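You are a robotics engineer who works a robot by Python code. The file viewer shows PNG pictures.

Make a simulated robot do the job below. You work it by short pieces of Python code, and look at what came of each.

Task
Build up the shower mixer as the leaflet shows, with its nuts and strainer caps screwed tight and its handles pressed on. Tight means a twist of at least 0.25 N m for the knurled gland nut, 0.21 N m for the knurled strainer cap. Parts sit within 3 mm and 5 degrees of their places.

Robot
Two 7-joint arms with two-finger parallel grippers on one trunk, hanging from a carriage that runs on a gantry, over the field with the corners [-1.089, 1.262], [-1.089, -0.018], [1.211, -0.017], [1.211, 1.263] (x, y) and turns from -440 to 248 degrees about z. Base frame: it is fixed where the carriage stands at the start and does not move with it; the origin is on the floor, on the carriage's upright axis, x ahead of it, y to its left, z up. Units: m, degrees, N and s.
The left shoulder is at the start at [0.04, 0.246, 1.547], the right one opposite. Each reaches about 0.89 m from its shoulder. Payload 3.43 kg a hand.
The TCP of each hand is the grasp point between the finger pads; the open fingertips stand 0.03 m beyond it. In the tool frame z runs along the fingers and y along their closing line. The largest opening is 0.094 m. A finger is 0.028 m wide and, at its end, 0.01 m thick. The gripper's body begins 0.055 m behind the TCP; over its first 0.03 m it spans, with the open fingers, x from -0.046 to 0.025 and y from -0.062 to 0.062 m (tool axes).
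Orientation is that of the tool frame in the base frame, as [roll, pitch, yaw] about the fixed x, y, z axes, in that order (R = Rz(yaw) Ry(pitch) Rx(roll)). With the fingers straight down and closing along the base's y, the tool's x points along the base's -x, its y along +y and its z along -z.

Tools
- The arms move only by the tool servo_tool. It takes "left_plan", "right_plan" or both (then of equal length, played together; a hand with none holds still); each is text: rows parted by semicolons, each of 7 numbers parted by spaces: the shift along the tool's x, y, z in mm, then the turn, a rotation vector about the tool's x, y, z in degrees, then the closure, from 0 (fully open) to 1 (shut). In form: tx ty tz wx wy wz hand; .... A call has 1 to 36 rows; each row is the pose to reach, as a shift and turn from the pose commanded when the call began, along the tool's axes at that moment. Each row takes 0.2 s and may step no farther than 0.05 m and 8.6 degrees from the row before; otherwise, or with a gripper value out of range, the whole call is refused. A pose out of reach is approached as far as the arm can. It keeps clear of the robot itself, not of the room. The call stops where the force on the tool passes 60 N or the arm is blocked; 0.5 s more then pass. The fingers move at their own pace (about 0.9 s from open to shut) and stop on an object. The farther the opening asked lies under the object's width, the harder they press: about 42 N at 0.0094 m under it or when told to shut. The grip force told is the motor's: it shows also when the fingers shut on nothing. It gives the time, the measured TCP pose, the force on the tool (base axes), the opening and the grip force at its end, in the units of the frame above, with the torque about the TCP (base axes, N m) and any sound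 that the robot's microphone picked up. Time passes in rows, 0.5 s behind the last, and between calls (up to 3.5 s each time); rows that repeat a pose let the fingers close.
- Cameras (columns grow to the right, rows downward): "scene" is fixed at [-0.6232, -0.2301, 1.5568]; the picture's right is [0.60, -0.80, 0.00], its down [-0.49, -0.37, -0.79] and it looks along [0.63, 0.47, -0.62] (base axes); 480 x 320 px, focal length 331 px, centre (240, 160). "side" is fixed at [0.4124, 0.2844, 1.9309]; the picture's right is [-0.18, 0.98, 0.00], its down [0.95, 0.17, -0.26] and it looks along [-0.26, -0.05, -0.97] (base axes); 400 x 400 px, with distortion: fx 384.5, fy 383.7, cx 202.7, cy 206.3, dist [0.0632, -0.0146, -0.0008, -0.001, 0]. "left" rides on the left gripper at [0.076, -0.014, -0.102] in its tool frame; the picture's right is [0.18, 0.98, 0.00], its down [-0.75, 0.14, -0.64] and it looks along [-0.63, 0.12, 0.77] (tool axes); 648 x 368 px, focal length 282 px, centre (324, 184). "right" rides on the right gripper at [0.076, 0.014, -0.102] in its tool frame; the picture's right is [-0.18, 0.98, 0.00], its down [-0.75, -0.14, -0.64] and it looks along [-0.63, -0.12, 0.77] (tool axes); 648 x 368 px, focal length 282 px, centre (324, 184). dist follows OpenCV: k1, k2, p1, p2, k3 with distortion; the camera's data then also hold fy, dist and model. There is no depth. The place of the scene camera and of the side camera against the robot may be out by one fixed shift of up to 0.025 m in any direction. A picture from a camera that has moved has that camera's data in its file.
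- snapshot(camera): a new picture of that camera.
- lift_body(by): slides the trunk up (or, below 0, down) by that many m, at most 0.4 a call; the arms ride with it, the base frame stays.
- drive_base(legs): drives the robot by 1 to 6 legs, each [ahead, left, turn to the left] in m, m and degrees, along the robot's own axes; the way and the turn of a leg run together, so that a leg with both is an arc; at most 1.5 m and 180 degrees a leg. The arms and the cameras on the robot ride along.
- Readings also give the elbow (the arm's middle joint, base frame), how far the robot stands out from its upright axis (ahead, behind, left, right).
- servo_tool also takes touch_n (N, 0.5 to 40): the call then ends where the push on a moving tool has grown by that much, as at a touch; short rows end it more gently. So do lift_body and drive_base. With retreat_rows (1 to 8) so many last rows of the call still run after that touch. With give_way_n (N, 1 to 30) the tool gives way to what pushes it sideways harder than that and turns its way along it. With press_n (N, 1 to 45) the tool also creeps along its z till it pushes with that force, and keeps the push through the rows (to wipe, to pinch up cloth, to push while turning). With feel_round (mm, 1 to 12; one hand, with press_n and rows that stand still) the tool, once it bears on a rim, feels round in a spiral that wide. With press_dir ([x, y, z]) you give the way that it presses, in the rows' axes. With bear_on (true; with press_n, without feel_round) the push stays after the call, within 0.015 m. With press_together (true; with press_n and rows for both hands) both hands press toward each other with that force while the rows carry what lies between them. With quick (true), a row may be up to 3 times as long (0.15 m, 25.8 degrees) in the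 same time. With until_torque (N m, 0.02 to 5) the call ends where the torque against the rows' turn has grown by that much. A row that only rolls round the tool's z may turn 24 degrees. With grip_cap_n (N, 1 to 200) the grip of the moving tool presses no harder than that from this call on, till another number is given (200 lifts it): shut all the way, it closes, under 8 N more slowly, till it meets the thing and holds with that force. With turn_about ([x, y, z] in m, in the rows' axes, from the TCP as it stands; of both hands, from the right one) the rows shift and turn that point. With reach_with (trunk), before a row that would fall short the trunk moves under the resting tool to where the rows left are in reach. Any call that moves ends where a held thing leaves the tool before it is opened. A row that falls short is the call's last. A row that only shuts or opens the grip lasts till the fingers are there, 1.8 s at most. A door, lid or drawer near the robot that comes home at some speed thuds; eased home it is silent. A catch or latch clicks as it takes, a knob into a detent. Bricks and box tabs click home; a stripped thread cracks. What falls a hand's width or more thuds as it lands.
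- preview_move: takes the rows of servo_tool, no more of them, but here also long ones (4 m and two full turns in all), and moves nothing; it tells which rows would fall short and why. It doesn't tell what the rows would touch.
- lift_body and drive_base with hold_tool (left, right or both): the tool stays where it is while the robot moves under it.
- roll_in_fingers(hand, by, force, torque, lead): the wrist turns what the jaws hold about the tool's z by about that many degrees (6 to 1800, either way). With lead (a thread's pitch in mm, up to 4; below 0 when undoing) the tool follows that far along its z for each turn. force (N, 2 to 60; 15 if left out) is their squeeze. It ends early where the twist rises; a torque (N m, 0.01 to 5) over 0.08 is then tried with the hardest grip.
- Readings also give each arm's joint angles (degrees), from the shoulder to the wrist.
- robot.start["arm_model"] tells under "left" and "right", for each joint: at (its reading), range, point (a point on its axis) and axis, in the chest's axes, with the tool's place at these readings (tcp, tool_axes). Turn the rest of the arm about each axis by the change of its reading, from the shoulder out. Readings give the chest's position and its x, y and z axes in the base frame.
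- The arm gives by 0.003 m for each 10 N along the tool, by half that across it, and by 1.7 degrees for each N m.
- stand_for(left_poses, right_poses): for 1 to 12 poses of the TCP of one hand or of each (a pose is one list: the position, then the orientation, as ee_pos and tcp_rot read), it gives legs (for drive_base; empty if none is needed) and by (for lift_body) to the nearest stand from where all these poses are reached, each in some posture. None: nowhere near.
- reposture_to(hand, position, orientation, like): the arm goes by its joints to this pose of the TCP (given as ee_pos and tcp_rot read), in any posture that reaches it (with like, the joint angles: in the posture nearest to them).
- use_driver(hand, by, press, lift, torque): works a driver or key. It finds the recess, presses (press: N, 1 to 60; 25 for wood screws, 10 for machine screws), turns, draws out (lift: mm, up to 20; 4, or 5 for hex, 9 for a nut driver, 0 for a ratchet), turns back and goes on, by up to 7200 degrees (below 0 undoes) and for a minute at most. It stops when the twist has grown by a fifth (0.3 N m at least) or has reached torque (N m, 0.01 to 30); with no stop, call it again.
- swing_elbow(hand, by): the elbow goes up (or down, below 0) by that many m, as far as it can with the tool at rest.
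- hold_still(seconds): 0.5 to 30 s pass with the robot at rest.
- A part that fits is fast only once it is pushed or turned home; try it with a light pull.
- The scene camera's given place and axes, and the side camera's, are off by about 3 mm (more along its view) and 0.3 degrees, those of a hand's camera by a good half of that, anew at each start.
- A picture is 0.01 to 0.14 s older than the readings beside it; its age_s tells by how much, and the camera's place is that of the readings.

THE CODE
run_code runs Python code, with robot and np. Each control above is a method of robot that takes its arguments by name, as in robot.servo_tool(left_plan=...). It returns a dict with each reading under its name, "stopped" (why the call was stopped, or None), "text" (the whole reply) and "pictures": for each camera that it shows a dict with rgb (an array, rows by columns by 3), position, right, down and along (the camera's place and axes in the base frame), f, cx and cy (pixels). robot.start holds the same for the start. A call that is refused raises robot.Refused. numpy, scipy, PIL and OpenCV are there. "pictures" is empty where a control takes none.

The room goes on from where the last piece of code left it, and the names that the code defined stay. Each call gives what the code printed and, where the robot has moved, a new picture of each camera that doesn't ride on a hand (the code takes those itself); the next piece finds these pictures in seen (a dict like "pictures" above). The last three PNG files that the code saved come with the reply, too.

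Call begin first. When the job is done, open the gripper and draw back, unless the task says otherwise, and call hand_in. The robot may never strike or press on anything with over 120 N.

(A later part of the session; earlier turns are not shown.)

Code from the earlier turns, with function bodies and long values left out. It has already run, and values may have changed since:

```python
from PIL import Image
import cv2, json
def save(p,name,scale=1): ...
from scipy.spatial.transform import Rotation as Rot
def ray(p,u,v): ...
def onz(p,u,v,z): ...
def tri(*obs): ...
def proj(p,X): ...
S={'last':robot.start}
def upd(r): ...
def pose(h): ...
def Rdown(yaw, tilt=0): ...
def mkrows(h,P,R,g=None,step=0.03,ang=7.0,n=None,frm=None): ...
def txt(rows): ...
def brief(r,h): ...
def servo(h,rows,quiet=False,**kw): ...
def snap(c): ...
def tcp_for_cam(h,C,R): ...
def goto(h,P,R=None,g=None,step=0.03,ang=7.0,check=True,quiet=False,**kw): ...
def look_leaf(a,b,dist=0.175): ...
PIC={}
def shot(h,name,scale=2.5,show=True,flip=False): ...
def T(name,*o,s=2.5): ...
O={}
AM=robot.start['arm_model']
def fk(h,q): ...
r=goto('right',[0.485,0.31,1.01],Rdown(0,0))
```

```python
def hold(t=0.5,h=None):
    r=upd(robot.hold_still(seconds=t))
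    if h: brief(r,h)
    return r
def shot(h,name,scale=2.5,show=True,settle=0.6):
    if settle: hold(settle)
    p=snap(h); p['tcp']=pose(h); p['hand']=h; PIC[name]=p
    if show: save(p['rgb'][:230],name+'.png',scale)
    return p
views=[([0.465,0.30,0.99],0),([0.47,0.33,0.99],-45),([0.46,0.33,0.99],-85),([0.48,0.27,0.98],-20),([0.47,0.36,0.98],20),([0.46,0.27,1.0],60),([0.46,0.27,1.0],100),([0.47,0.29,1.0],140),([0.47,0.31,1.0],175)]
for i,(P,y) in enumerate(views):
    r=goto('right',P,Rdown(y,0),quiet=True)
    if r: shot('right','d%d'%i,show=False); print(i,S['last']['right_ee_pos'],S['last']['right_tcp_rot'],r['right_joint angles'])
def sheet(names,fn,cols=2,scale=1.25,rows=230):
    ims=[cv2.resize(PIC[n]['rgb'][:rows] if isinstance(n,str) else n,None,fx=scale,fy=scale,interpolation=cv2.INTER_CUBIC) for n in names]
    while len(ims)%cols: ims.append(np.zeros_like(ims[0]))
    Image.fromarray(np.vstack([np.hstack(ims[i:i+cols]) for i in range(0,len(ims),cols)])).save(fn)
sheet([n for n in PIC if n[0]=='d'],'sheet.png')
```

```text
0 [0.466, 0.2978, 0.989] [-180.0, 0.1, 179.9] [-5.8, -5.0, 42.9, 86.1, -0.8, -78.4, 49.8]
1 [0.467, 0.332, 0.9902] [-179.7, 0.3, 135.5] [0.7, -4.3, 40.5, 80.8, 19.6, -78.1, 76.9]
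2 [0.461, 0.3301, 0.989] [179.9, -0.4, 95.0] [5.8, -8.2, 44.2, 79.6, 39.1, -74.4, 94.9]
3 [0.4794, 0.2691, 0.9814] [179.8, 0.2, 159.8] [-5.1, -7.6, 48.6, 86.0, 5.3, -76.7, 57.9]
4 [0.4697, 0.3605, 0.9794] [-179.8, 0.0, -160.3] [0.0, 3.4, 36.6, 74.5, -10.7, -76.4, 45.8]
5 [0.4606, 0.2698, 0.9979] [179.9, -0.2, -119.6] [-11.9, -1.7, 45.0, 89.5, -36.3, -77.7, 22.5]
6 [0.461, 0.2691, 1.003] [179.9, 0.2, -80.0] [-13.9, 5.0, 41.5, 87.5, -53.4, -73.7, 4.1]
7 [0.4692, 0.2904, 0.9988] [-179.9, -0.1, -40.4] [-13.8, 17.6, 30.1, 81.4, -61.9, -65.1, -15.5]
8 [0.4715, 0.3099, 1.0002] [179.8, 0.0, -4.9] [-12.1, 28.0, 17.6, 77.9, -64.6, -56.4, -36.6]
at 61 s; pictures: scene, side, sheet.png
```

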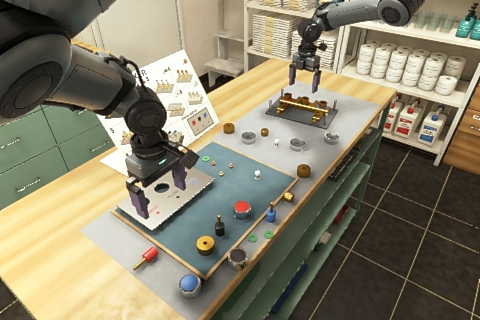

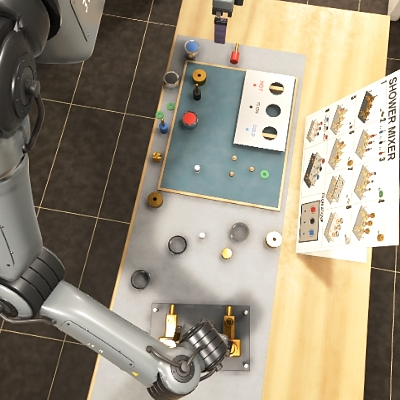

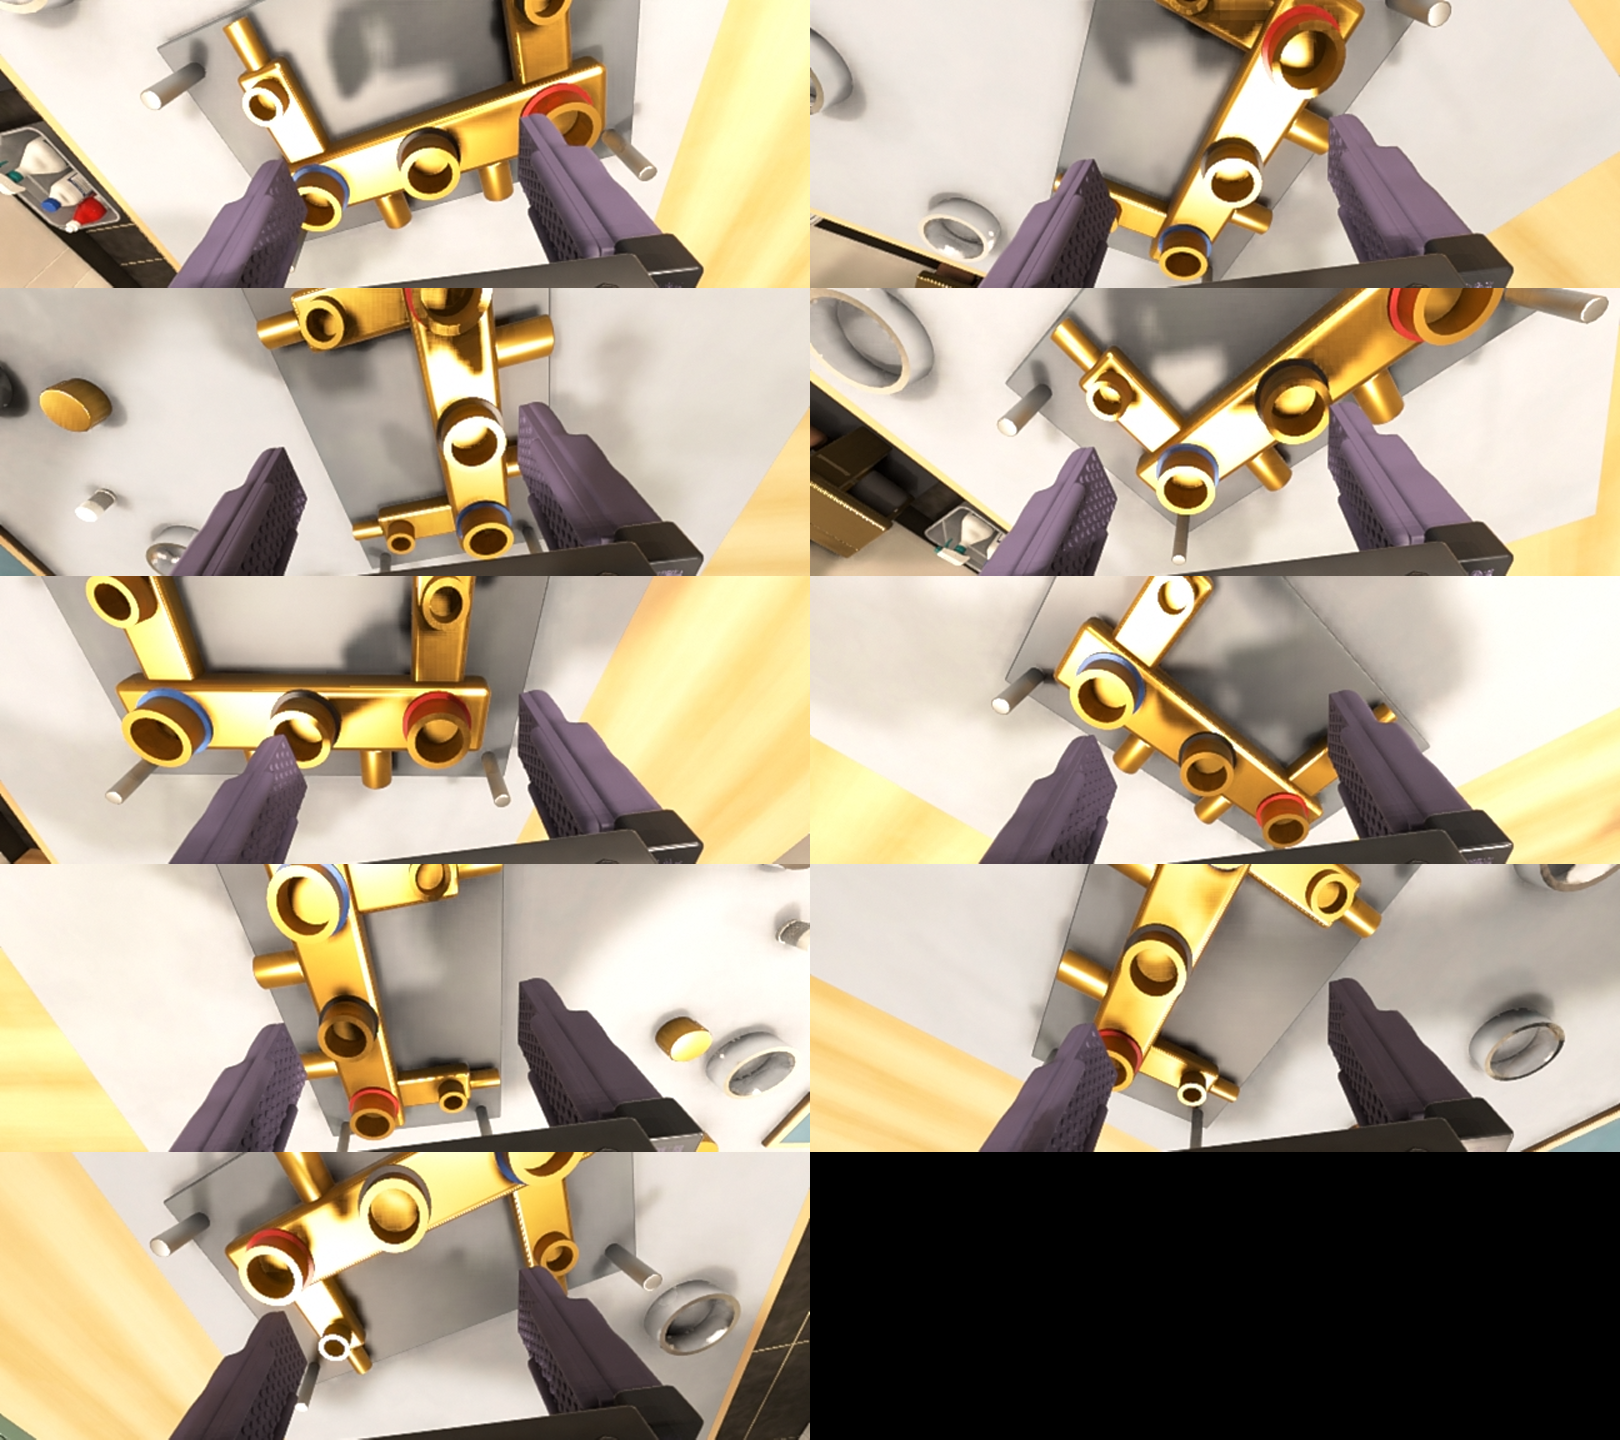

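```python
from scipy.optimize import least_squares
from scipy.ndimage import map_coordinates, gaussian_filter
CAL={'left':np.zeros(6),'right':np.zeros(6)}   # shift (m) and rotvec (rad) in camera axes
def cal(p,c=None):
    c=CAL[p['hand']] if c is None else c
    B=np.stack([p['right'],p['down'],p['along']],1)
    U,_,Vt=np.linalg.svd(B);B=U@Vt
    B2=B@Rot.from_rotvec(c[3:]).as_matrix()
    q=dict(p);q['position']=p['position']+B@c[:3];q['right'],q['down'],q['along']=B2.T
    return q
def circ(c,r,n=48,R=None):
    a=np.linspace(0,2*np.pi,n,endpoint=False); d=np.stack([np.cos(a),np.sin(a),0*a],1)
    if R is not None: d=R.apply(d)
    return np.asarray(c)+r*d
def gmask(p):
    if 'mask' in p: return p['mask']
    im=p['rgb'].astype(int);hsv=cv2.cvtColor(p['rgb'],cv2.COLOR_RGB2HSV)
    pur=((hsv[...,0]>125)&(hsv[...,0]<168)&(hsv[...,1]>30)&(hsv[...,2]<200)).astype(np.uint8)
    pur=cv2.morphologyEx(pur,cv2.MORPH_OPEN,np.ones((3,3),np.uint8))
    m=cv2.dilate(pur,np.ones((7,7),np.uint8))
    if p['hand']=='right': cv2.fillPoly(m,[np.array([[60,255],[490,198],[492,186],[565,182],[648,368],[60,368]])],1)
    else: cv2.fillPoly(m,[np.array([[588,255],[158,194],[156,182],[83,182],[0,368],[588,368]])],1)
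    p['mask']=m>0; return p['mask']
def edges(p,P3,w=3.0,thr=6,closed=True):
    q=cal(p);uv=proj(q,P3)
    if ((P3-q['position'])@q['along']).min()<0.01: return np.zeros(0,int),np.zeros((0,2)),np.zeros((0,2))
    t=(np.roll(uv,-1,0)-np.roll(uv,1,0)) if closed else np.gradient(uv,axis=0)
    n=np.stack([t[:,1],-t[:,0]],1);n/=np.linalg.norm(n,axis=1)[:,None]
    if 'sm' not in p: p['sm']=gaussian_filter(p['rgb'].astype(float),(0.6,0.6,0))
    s=np.arange(-w-0.5,w+0.51,0.25);pts=uv[:,None]+s[None,:,None]*n[:,None]
    I=np.stack([map_coordinates(p['sm'][...,k],[pts[...,1]-0.5,pts[...,0]-0.5],order=1,mode='nearest') for k in range(3)],-1)
    g=np.linalg.norm(I[:,4:]-I[:,:-4],axis=-1);ss=s[2:-2]
    g2=g*np.exp(-0.5*(ss/(w*0.9))**2)
    m=gmask(p);idx=[];E=[];N=[]
    for i in range(len(uv)):
        u,v=uv[i]
        if not(3<u<644 and 3<v<364) or m[int(v),int(u)]: continue
        k=g2[i].argmax()
        while 0<k<len(ss)-1 and max(g[i,k-1],g[i,k+1])>g[i,k]: k+=1 if g[i,k+1]>g[i,k-1] else -1
        if k==0 or k==len(ss)-1 or g[i,k]<thr: continue
        a,b=max(0,k-3),min(len(ss),k+4);ww=np.clip(g[i,a:b]-0.6*g[i,k],0,None)
        idx.append(i);E.append(uv[i]+n[i]*(ww@ss[a:b]/ww.sum()));N.append(n[i])
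    return np.array(idx,int),np.array(E).reshape(-1,2),np.array(N).reshape(-1,2)
def T2(name,*o,s=1.25):
    X,e=tri(*[(PIC[n],(u%810)/s,(v%288)/s) for n,u,v in o]); print(name,X,e); return X
F={}
F['bm']=T2('bm',('d0',432,172),('d1',1232,179),('d2',473,440),('d3',1295,413),('d8',393,1213))
F['bc']=T2('bc',('d1',1183,261),('d3',1185,490),('d4',157,737),('d6',304,903))
F['bh']=T2('bh',('d4',439,738),('d5',1285,828),('d6',373,1122),('d8',271,1274))
F['ic']=T2('ic',('d0',262,105),('d2',400,542),('d3',1105,399),('d4',113,599))
F['ih']=T2('ih',('d2',321,325),('d6',453,1101),('d7',1191,1093),('d8',333,1346))
F['p1']=T2('p1',('d0',151,99),('d3',1007,425),('d8',653,1281))
F['p2']=T2('p2',('d3',1179,558),('d4',114,797),('d5',1000,705))
F['p3']=T2('p3',('d0',648,173),('d1',1437,13),('d4',503,801),('d8',160,1247))
F['p4']=tri((PIC['c2'],1318/2.5,152/2.5),(PIC['d8'],302/1.25,(1406%288)/1.25))[0];print(F['p4'])
for k in('bm','ic'):
  for n,u,v in ([('d0',403,172),('d0',411,172)] if k=='bm' else [('d0',242,105),('d0',250,105)]):
    print(k,np.linalg.norm(onz(PIC[n],u/1.25,v/1.25,F[k][2])-F[k]))
```

```text
bm [0.4978 0.3074 0.9078] [1.0, 1.5, 0.6, 0.8, 0.6]
bc [0.5095 0.2291 0.9085] [0.7, 1.3, 2.3, 1.9]
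bh [0.4865 0.3823 0.9088] [2.7, 0.7, 1.4, 1.6]
ic [0.445  0.2207 0.8961] [0.8, 0.8, 1.0, 1.4]
ih [0.4243 0.3733 0.8968] [1.8, 1.4, 0.9, 1.0]
p1 [0.4264 0.1764 0.914 ] [0.9, 1.1, 1.0]
p2 [0.5501 0.1976 0.9173] [1.5, 1.6, 1.3]
p3 [0.5166 0.428  0.9158] [0.9, 0.8, 1.4, 1.2]
[0.3914 0.4097 0.9151]
bm 0.016266551996447963
bm 0.011514442617667929
ic 0.010473831916433573
ic 0.0060378353374474225
at 61 s; pictures: none, as the robot has not moved
```

```python
DN=['d%d'%i for i in range(9)]
keys=list(F)
grp={'bm':0,'bc':0,'bh':0,'ic':1,'ih':1,'p1':2,'p2':2,'p3':2,'p4':2}
x=np.concatenate([np.concatenate([F[k][:2] for k in keys]),[0.9085,0.8965,0.9155],[0.0115,0.016,0.006,0.0102,0.004],np.zeros(6)])
def circles(x):
    out=[]
    for i,k in enumerate(keys):
        g=grp[k];c=np.r_[x[2*i:2*i+2],x[18+g]]
        for r in ([x[21],x[22]],[x[23],x[24]],[x[25]])[g]: out.append(circ(c,r,48 if g==0 else 24))
    return out
for it,w in enumerate([4,3,2.5,2,1.5,1.5]):
    CAL['right']=x[-6:].copy()
    obs=[(n,j,*edges(PIC[n],c,w)) for n in DN for j,c in enumerate(circles(x))]
    obs=[o for o in obs if len(o[2])>5]
    def res(x):
        cs=circles(x);Q={n:cal(PIC[n],x[-6:]) for n in DN}
        return np.concatenate([((proj(Q[n],cs[j][i])-E)*N).sum(1) for n,j,i,E,N in obs]+[x[-6:-3]/0.002,x[-3:]/0.003])
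    s=least_squares(res,x,loss='cauchy',f_scale=0.5,x_scale=0.001);x=s.x
    print(np.median(abs(s.fun)),len(s.fun),x[18:26],x[-6:-3]*1000,np.degrees(x[-3:]))
CAL['right']=x[-6:].copy()
for i,k in enumerate(keys): F[k]=np.r_[x[2*i:2*i+2],x[18+grp[k]]];print(k,F[k])
def overlay(p,curves,scale=2.5,box=None,col=(0,255,0)):
    im=cv2.resize(p['rgb'],None,fx=scale,fy=scale,interpolation=cv2.INTER_CUBIC);q=cal(p) if 'hand' in p else p
    for c in curves:
        for u,v in proj(q,np.atleast_2d(c)):
            if abs(u)<2000 and abs(v)<2000: cv2.circle(im,(int(round((u*scale-0.5)*16)),int(round((v*scale-0.5)*16))),14,col,-1,cv2.LINE_AA,4)
    if box is None: box=(0,0,648,230)
    return im[int(box[1]*scale):int(box[3]*scale),int(box[0]*scale):int(box[2]*scale)]
Image.fromarray(np.vstack([overlay(PIC[n],circles(x)) for n in('d0','d4','d8')])).save('ov.png')
# per-view residual shift
for n in DN:
    oo=[o for o in obs if o[0]==n];cs=circles(x);q=cal(PIC[n])
    s=least_squares(lambda d:np.concatenate([((proj(q,cs[j][i]+d)-E)*N).sum(1) for _,j,i,E,N in oo]),np.zeros(3),loss='cauchy',f_scale=0.5,x_scale=0.001)
    print(n,s.x*1000,np.median(abs(s.fun)))
```

```text
1.0826999462073275 2561 [0.907  0.8956 0.9153 0.0119 0.0153 0.0067 0.0097 0.0045] [ 1.3554 -0.0506  4.1136] [ 0.4314 -0.3091 -0.0516]
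0.9198544796742958 2544 [0.907  0.8964 0.9153 0.0118 0.0153 0.0071 0.01   0.0045] [1.0726 0.1343 5.2327] [ 0.5516 -0.1932 -0.1061]
0.7410603574291811 2369 [0.907  0.8969 0.9154 0.0117 0.0152 0.0071 0.0104 0.0045] [1.0159 0.2122 6.1847] [ 0.627  -0.1246 -0.2134]
0.5822281526128941 2215 [0.9074 0.8976 0.9158 0.0116 0.0151 0.0072 0.0106 0.0045] [0.9265 0.3437 6.4022] [ 0.6166 -0.0563 -0.3003]
0.46931375229769406 1915 [0.9074 0.8977 0.9158 0.0114 0.0151 0.0072 0.0106 0.0044] [0.9898 0.3238 6.7989] [ 0.6305 -0.0518 -0.3596]
0.4657012064356706 1934 [0.9075 0.8979 0.9159 0.0113 0.0151 0.0072 0.0106 0.0044] [1.0689 0.3305 6.9608] [ 0.6226 -0.0581 -0.4022]
bm [0.4968 0.307  0.9075]
bc [0.5087 0.2323 0.9075]
bh [0.485  0.382  0.9075]
ic [0.4476 0.2241 0.8979]
ih [0.4243 0.3707 0.8979]
p1 [0.4289 0.1805 0.9159]
p2 [0.5501 0.2011 0.9159]
p3 [0.515  0.4251 0.9159]
p4 [0.393  0.406  0.9159]
d0 [ 0.5334  0.0637 -0.4299] 0.3573922501354244
d1 [ 0.35   -0.1479  0.142 ] 0.4416047645750596
d2 [ 0.0195  0.0508 -0.0375] 0.36095990375775433
d3 [-0.2129 -0.1333 -0.0777] 0.4307468107508886
d4 [-0.1684  0.0384  0.0827] 0.3456273494594696
d5 [ 0.3966  0.4115 -0.0766] 0.489342510965374
d6 [-0.0385 -0.0554  0.0958] 0.5024692573212607
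d7 [-0.0777  0.1529 -0.675 ] 0.26880266055952473
d8 [ 0.0896 -0.0978  0.5593] 0.4203040395100564
at 61 s; pictures: ov.png
```

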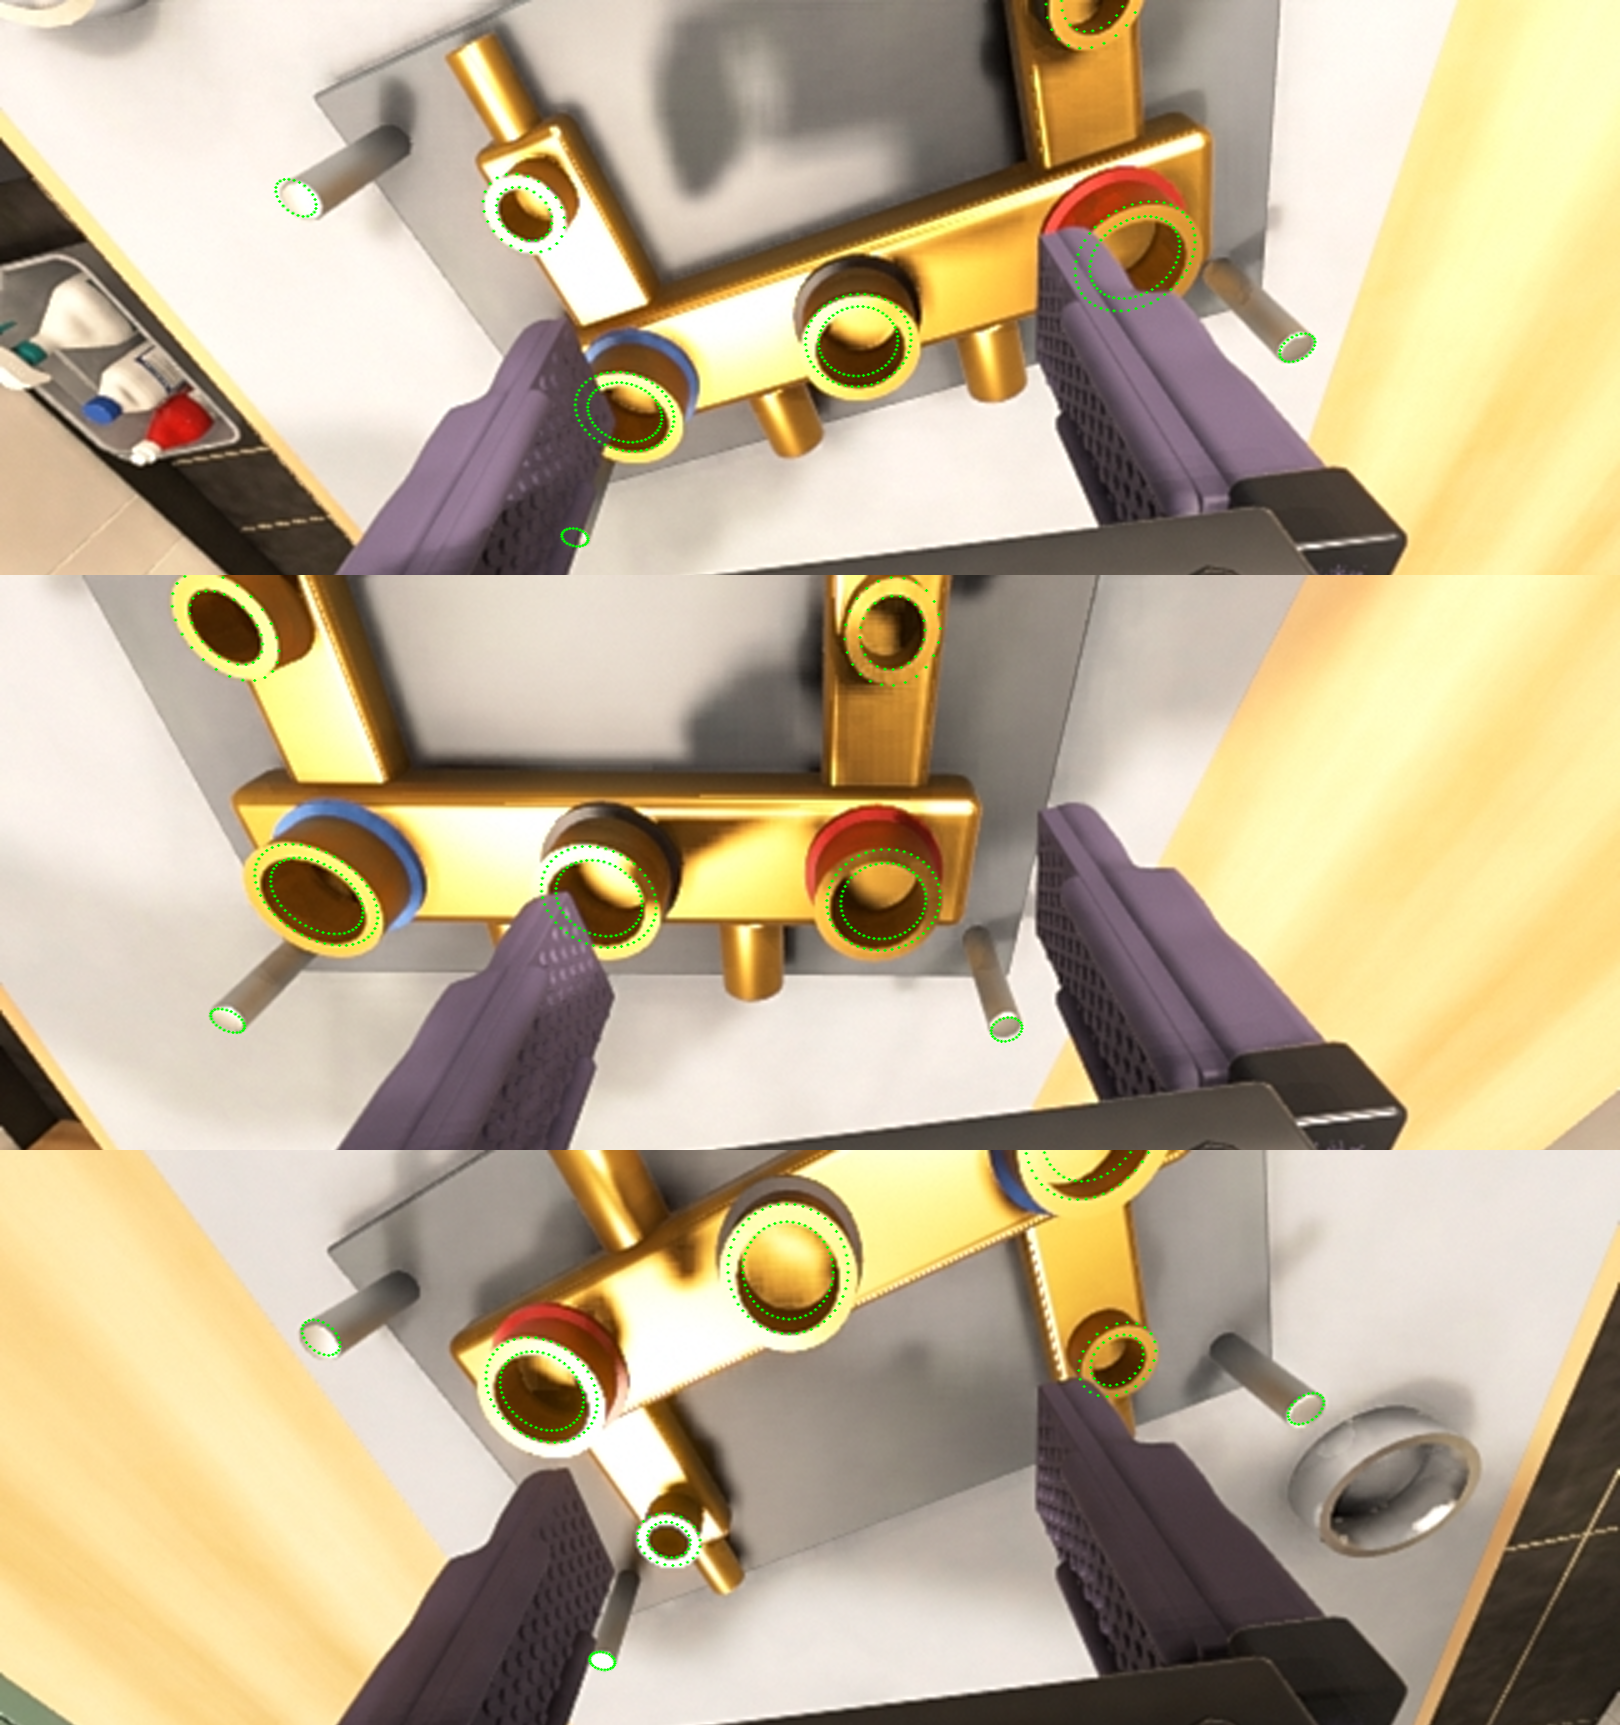

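```python
x[18:21]=[0.910,0.898,0.916];x[21:23]=[0.0125,0.0168];x[-6:]=0
for it,w in enumerate([3,3,2.5,2,2,1.5,1.5]):
    CAL['right']=x[-6:].copy()
    obs=[(n,j,*edges(PIC[n],c,w)) for n in DN for j,c in enumerate(circles(x))]
    obs=[o for o in obs if len(o[2])>5]
    def res(x):
        cs=circles(x);Q={n:cal(PIC[n],x[-6:]) for n in DN}
        return np.concatenate([((proj(Q[n],cs[j][i])-E)*N).sum(1) for n,j,i,E,N in obs]+[x[-6:-3]/0.006,x[-3:]/0.01]*20)
    s=least_squares(res,x,loss='cauchy',f_scale=0.5,x_scale=0.001);x=s.x
    print(np.median(abs(s.fun)),len(s.fun),x[18:26],x[-6:-3]*1000,np.degrees(x[-3:]))
CAL['right']=x[-6:].copy()
for i,k in enumerate(keys): F[k]=np.r_[x[2*i:2*i+2],x[18+grp[k]]];print(k,F[k])
Image.fromarray(np.vstack([overlay(PIC[n],circles(x)) for n in('d0','d4','d8')])).save('ov.png')
for n in DN:
    oo=[o for o in obs if o[0]==n];cs=circles(x);q=cal(PIC[n])
    s=least_squares(lambda d:np.concatenate([((proj(q,cs[j][i]+d)-E)*N).sum(1) for _,j,i,E,N in oo]),np.zeros(3),loss='cauchy',f_scale=0.5,x_scale=0.001)
    print(n,s.x*1000,np.median(abs(s.fun)))
for n in DN:
    p=PIC[n];P,R=p['tcp'];print(R.inv().apply(p['position']-P)*1000,R.inv().apply(p['along']))
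```

```text
1.0234568869426854 2440 [0.9124 0.8998 0.9174 0.0128 0.0162 0.0079 0.0099 0.0041] [0.2081 0.605  0.5783] [ 0.0169  0.0003 -0.0474]
0.6244857989156881 2722 [0.9161 0.9019 0.9204 0.0126 0.0166 0.0083 0.0091 0.0038] [0.6359 1.6205 2.7329] [ 0.1783  0.0819 -0.5964]
0.44753590072881133 2831 [0.9169 0.9027 0.9213 0.0125 0.0168 0.0086 0.0088 0.0039] [0.8181 2.0087 3.4913] [ 0.2637  0.0903 -0.7924]
0.42129340288886263 2796 [0.9182 0.9043 0.9226 0.0125 0.0168 0.0087 0.0088 0.0042] [0.8696 2.7937 2.5734] [ 0.2509  0.0742 -0.7861]
0.4199700460843946 2810 [0.9183 0.9043 0.9225 0.0125 0.0168 0.0088 0.0088 0.0043] [0.7884 2.7536 2.5989] [ 0.2406  0.0987 -0.7955]
0.36284570936212546 2622 [0.9194 0.9055 0.9235 0.0125 0.0168 0.0088 0.0088 0.0044] [0.781  3.5407 1.8617] [ 0.2614  0.0999 -0.8103]
0.3485390499009459 2594 [0.9196 0.9058 0.9237 0.0125 0.0168 0.0088 0.0088 0.0044] [0.8006 3.707  1.7415] [ 0.2717  0.0971 -0.8215]
bm [0.4966 0.3074 0.9196]
bc [0.5088 0.2347 0.9196]
bh [0.4845 0.3801 0.9196]
ic [0.4484 0.2265 0.9058]
ih [0.4238 0.3683 0.9058]
p1 [0.4304 0.1814 0.9237]
p2 [0.5503 0.2018 0.9237]
p3 [0.5129 0.4241 0.9237]
p4 [1.1690e+11 9.7596e+10 9.2366e-01]
d0 [ 0.0258 -0.0175  0.044 ] 0.19872303238435193
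d1 [ 0.2984 -0.1075  0.163 ] 0.22193447788786272
d2 [0.1616 0.1741 0.1507] 0.1694701728413015
d3 [-0.812  -0.171   0.5316] 0.267635460240804
d4 [-0.194   0.004  -0.1801] 0.21243697015814136
d5 [ 0.4913  0.2903 -0.5859] 0.20458236572117347
d6 [ 0.765  -0.8934 -0.2481] 0.279905905631887
d7 [0.0335 0.0084 0.2512] 0.17999074096052542
d8 [-0.3345  0.0454  0.7407] 0.3537955824833246
[  76.75     15.1658 -101.2341] [-0.6309 -0.1205  0.7665]
[  75.076    13.9157 -101.8687] [-0.6301 -0.1188  0.7673]
[  75.4251   13.7426 -103.2521] [-0.6304 -0.1194  0.767 ]
[  77.4211   15.1075 -102.1188] [-0.6301 -0.1197  0.7672]
[  76.8487   13.1408 -101.5465] [-0.6305 -0.1177  0.7672]
[  75.6204   15.0416 -101.9106] [-0.6308 -0.1189  0.7667]
[  77.6172   13.5172 -100.5481] [-0.6316 -0.1188  0.7662]
[  76.3812   13.7559 -102.291 ] [-0.6315 -0.1153  0.7668]
[  74.601    14.7405 -103.1492] [-0.6301 -0.1172  0.7676]
at 61 s; pictures: ov.png
```

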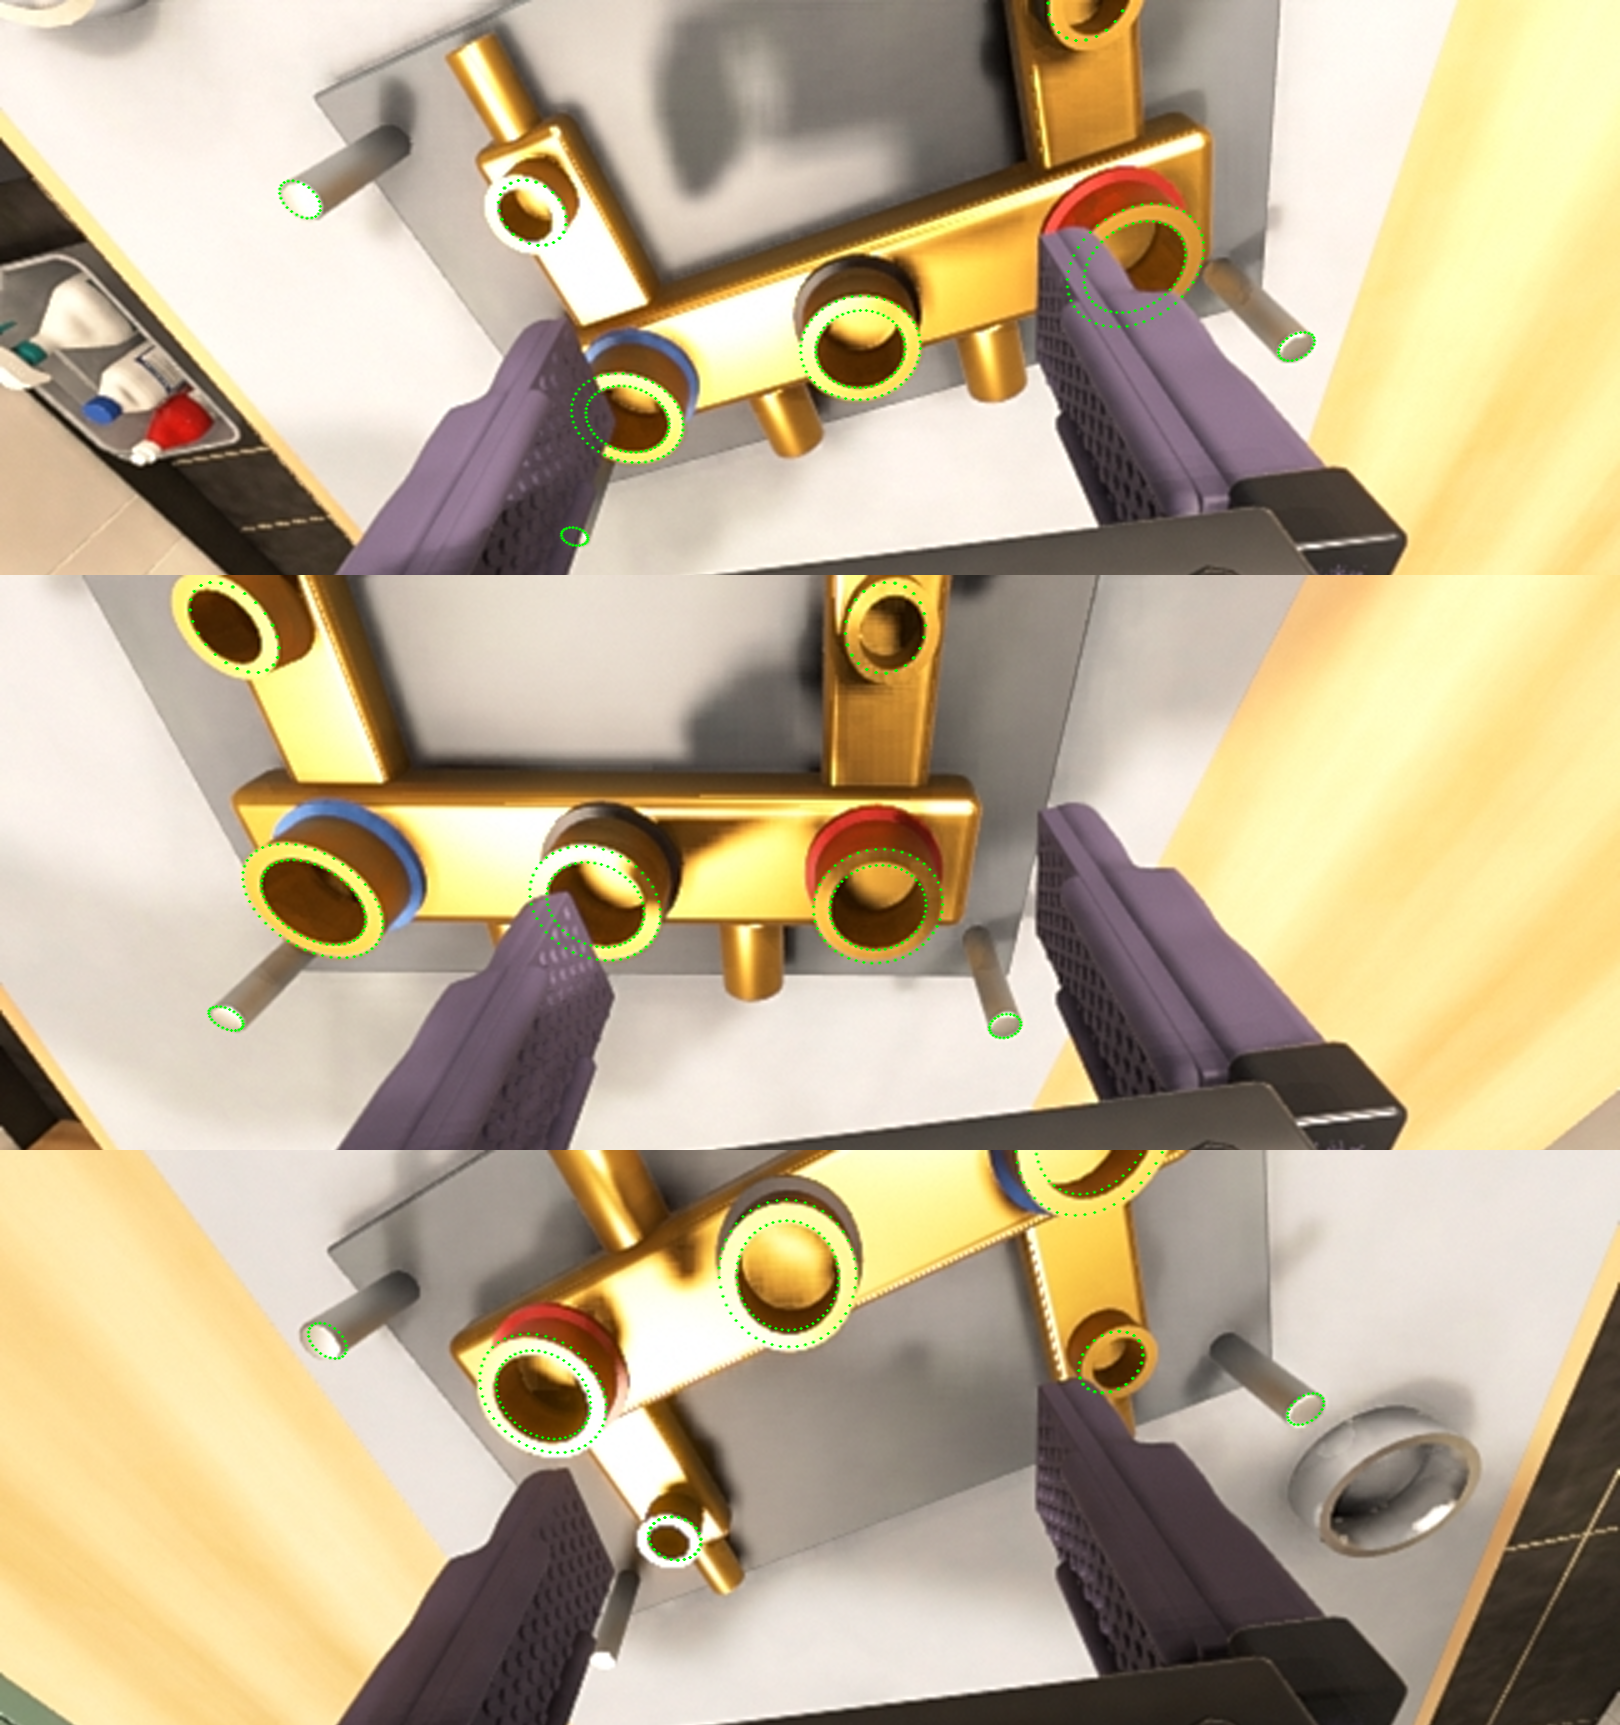

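```python
views=[([0.47,0.31,0.99],100,25),([0.47,0.33,1.0],40,-22),([0.49,0.30,0.99],10,28),([0.44,0.24,0.98],10,0),([0.42,0.37,0.98],10,0),([0.47,0.30,1.08],10,0)]
for i,(P,y,t) in enumerate(views):
    r=goto('right',P,Rdown(y,t),quiet=True)
    if r: shot('right','e%d'%i,show=False); print(i,S['last']['right_ee_pos'],S['last']['right_tcp_rot'],r['right_joint angles'])
DN=DN+[n for n in PIC if n[0]=='e' ]
F['p4']=np.array([0.3935,0.404,0.92])
x[16:18]=F['p4'][:2];x[23:26]=[0.0068,0.0102,0.0044]
Image.fromarray(np.vstack([overlay(PIC[n],circles(x)) for n in('e0','e1','e2')])).save('ov.png')
```

```text
0 [0.4692, 0.3114, 0.9906] [179.8, 25.3, -80.0] [-15.8, 4.6, 45.6, 82.5, -50.2, -43.9, -4.8]
1 [0.4698, 0.3285, 1.0007] [-180.0, -21.8, -139.9] [9.8, 5.8, 51.8, 64.1, -29.7, -97.7, 31.2]
2 [0.4893, 0.3022, 0.9892] [-179.8, 27.9, -169.6] [-21.1, 19.0, 2.0, 87.7, 21.2, -63.1, 67.9]
3 [0.4412, 0.2393, 0.9799] [-179.8, 0.1, -170.1] [-15.4, -7.5, 44.1, 92.1, -20.8, -74.9, 57.9]
4 [0.4213, 0.3682, 0.9806] [179.8, -0.1, -170.3] [-2.5, 1.1, 30.4, 78.7, -10.7, -76.8, 62.3]
5 [0.4682, 0.3012, 1.0828] [-179.9, 0.3, -169.7] [-5.4, -7.5, 48.1, 102.5, -18.3, -93.4, 51.5]
at 77 s; pictures: scene, side, ov.png
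```

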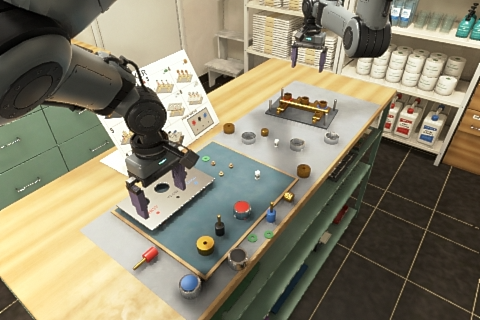

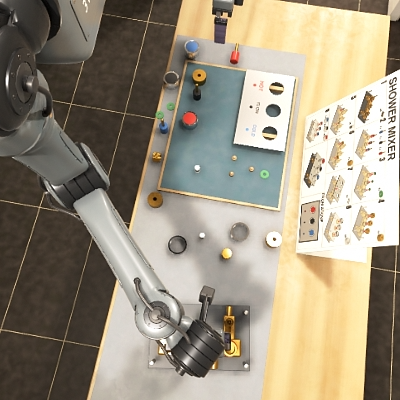

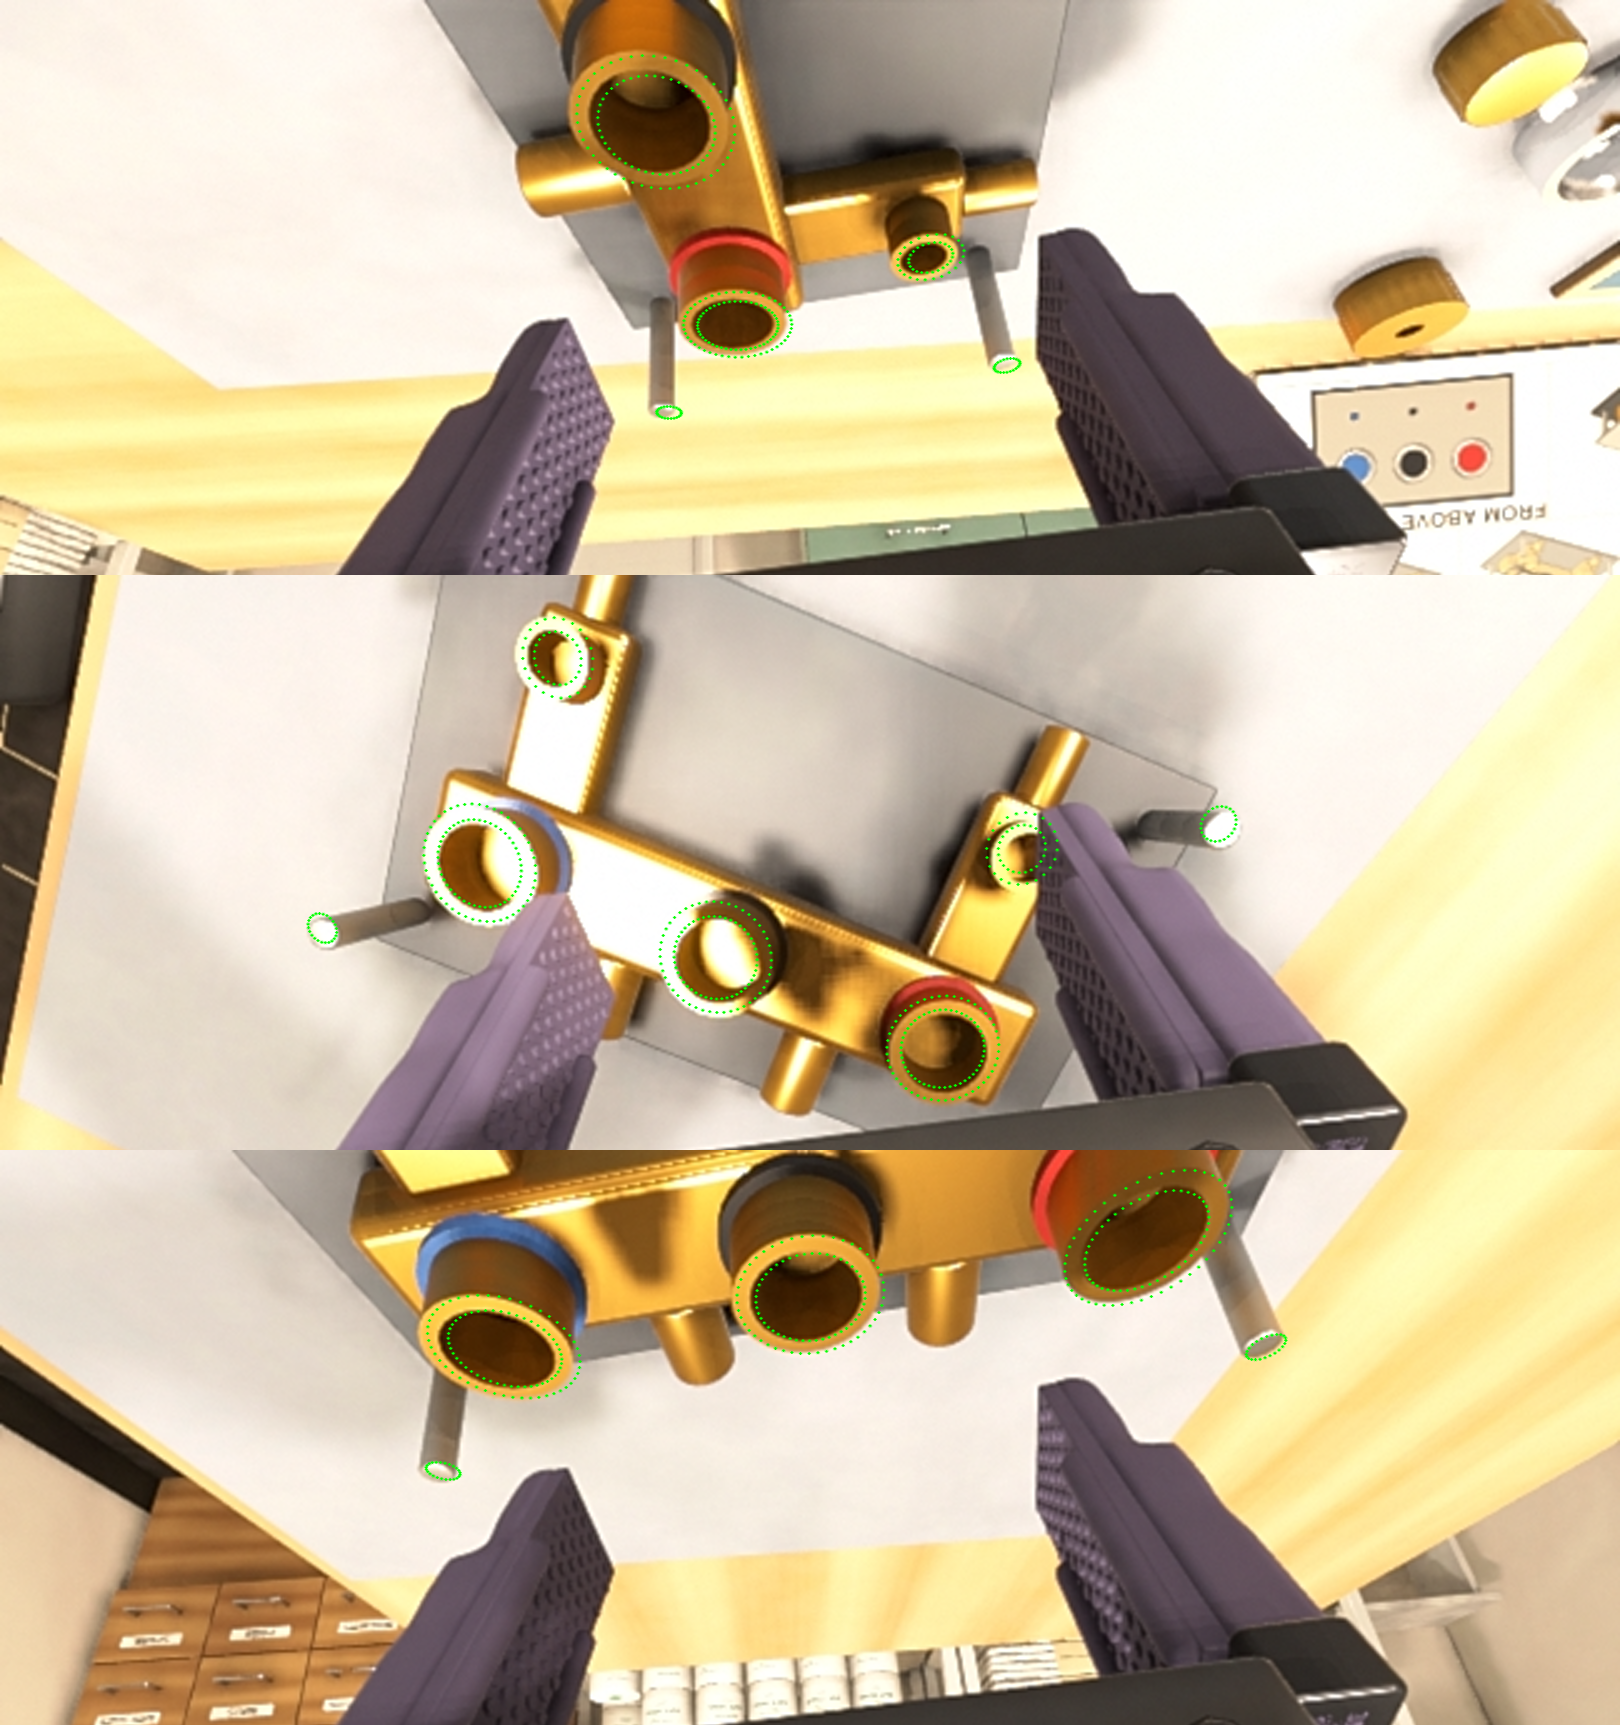

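```python
import time
nv=len(DN);nz=np.zeros((nv,6))
for it,w in enumerate([3,2.5,2,2,1.5,1.5]):
    obs=[]
    cs=circles(x)
    for a,n in enumerate(DN):
        CAL['right']=x[-6:]+nz[a]
        J=[];I=[];EE=[];NN=[]
        for j,c in enumerate(cs):
            ww=w if j<6 else min(w,1.8)
            i,E,N=edges(PIC[n],c,ww)
            if len(i)>5: I+=list(sum(len(q) for q in cs[:j])+i);EE+=list(E);NN+=list(N)
        obs.append((n,np.array(I),np.array(EE),np.array(NN)))
    def eres(y):
        xx=y[:32];z=y[32:].reshape(nv,6);A=np.vstack(circles(xx))
        return np.concatenate([((proj(cal(PIC[n],xx[-6:]+z[a]),A[I])-E)*N).sum(1) for a,(n,I,E,N) in enumerate(obs)])
    y=np.r_[x,nz.ravel()]
    for k in range(2):
        e=eres(y);W=1/np.sqrt(1+(e/(0.5 if it>1 else 1.0))**2)/0.8
        def res(y):
            z=y[32:].reshape(nv,6)
            return np.r_[eres(y)*W,y[26:29]/0.002,y[29:32]/0.0035,(z[:,:3]/0.0007).ravel(),(z[:,3:]/0.002).ravel(),(y[16:18]-F['p4'][:2])/0.005]
        s=least_squares(res,y,x_scale=0.001,max_nfev=4);y=s.x
    x=y[:32];nz=y[32:].reshape(nv,6)
    print(np.median(abs(eres(y))),x[18:26],x[-6:-3]*1000,np.degrees(x[-3:]))
CAL['right']=x[-6:].copy()
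cov=np.linalg.inv(s.jac.T@s.jac);print('sd',np.sqrt(np.diag(cov))[:32]*1000)
for i,k in enumerate(keys): F[k]=np.r_[x[2*i:2*i+2],x[18+grp[k]]];print(k,F[k])
print(np.c_[nz[:,:3]*1000,np.degrees(nz[:,3:])])
Image.fromarray(np.vstack([overlay(PIC[n],circles(x)) for n in('e0','e3','e4')])).save('ov.png')
```

```text
0.2819709891652825 [0.9174 0.9044 0.9213 0.0126 0.0169 0.0069 0.01   0.0044] [1.1402 1.5156 2.5144] [ 0.0068 -0.0622 -0.4251]
0.22707440166033627 [0.9171 0.9045 0.9208 0.0127 0.0169 0.007  0.0099 0.0045] [0.8484 1.2417 2.4636] [-0.0232 -0.043  -0.1802]
0.2102834333059467 [0.9167 0.9041 0.9203 0.0127 0.017  0.0071 0.01   0.0045] [0.67   1.2981 2.2742] [ 0.0242 -0.0052 -0.13  ]
0.19714353240671662 [0.9166 0.9035 0.9201 0.0127 0.017  0.0071 0.0103 0.0046] [0.6535 1.2905 2.1616] [ 0.036   0.0026 -0.1239]
0.1814484959355267 [0.9164 0.9028 0.9199 0.0127 0.017  0.0072 0.0105 0.0046] [0.6695 1.3026 2.1166] [ 0.0489  0.003  -0.148 ]
0.17957570382144258 [0.9165 0.9026 0.9198 0.0127 0.017  0.0072 0.0106 0.0046] [0.6495 1.3024 2.1516] [ 0.048   0.008  -0.1626]
sd [0.2651 0.2382 0.3388 0.4016 0.2986 0.4097 0.3147 0.4282 0.3409 0.3869 0.4138 0.6127 0.5303 0.5726 0.4307 0.6061 0.4845 0.5456 1.0593 1.0938 1.0627
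 0.0582 0.0767 0.0424 0.0564 0.037  0.3147 0.6649 0.8318 0.9017 1.6454 1.7627]
bm [0.4971 0.3071 0.9165]
bc [0.5086 0.2333 0.9165]
bh [0.4856 0.3808 0.9165]
ic [0.4476 0.2239 0.9026]
ih [0.4246 0.3712 0.9026]
p1 [0.4289 0.1804 0.9198]
p2 [0.5506 0.1992 0.9198]
p3 [0.5159 0.4259 0.9198]
p4 [0.3938 0.4068 0.9198]
[[-0.4297  0.2662 -0.2547  0.0089  0.032  -0.0419]
 [ 0.0089 -0.0776 -0.2417  0.0113  0.0153  0.0021]
 [ 0.0721 -0.1241  0.3884  0.0197 -0.0379  0.0557]
 [ 0.1305  0.3616  1.0649 -0.0297 -0.0592  0.0643]
 [ 0.2137  1.2825 -0.5032 -0.0454  0.0296 -0.027 ]
 [-0.2191 -0.1331 -1.2524  0.0159  0.0256 -0.0448]
 [ 0.7195  0.8291  0.6295 -0.0397  0.0676 -0.036 ]
 [-0.0313  0.1036 -0.372   0.0065 -0.0189  0.0217]
 [-0.3808 -1.0795  0.5028  0.0281 -0.0208 -0.0119]
 [ 0.3028  0.0353  0.2378 -0.0371  0.0116 -0.0183]
 [-0.2128  0.0395  0.3706 -0.0103 -0.0145 -0.0337]
 [-0.0105 -0.4142  0.4196 -0.0123 -0.0136  0.0569]
 [ 0.4098 -0.9822 -0.5646  0.0869  0.0254  0.0465]
 [-0.3479  0.0144 -0.2724 -0.0044 -0.0591 -0.0095]
 [-0.1457  0.0381  0.111   0.0171  0.0195 -0.0773]]
at 77 s; pictures: ov.png
```

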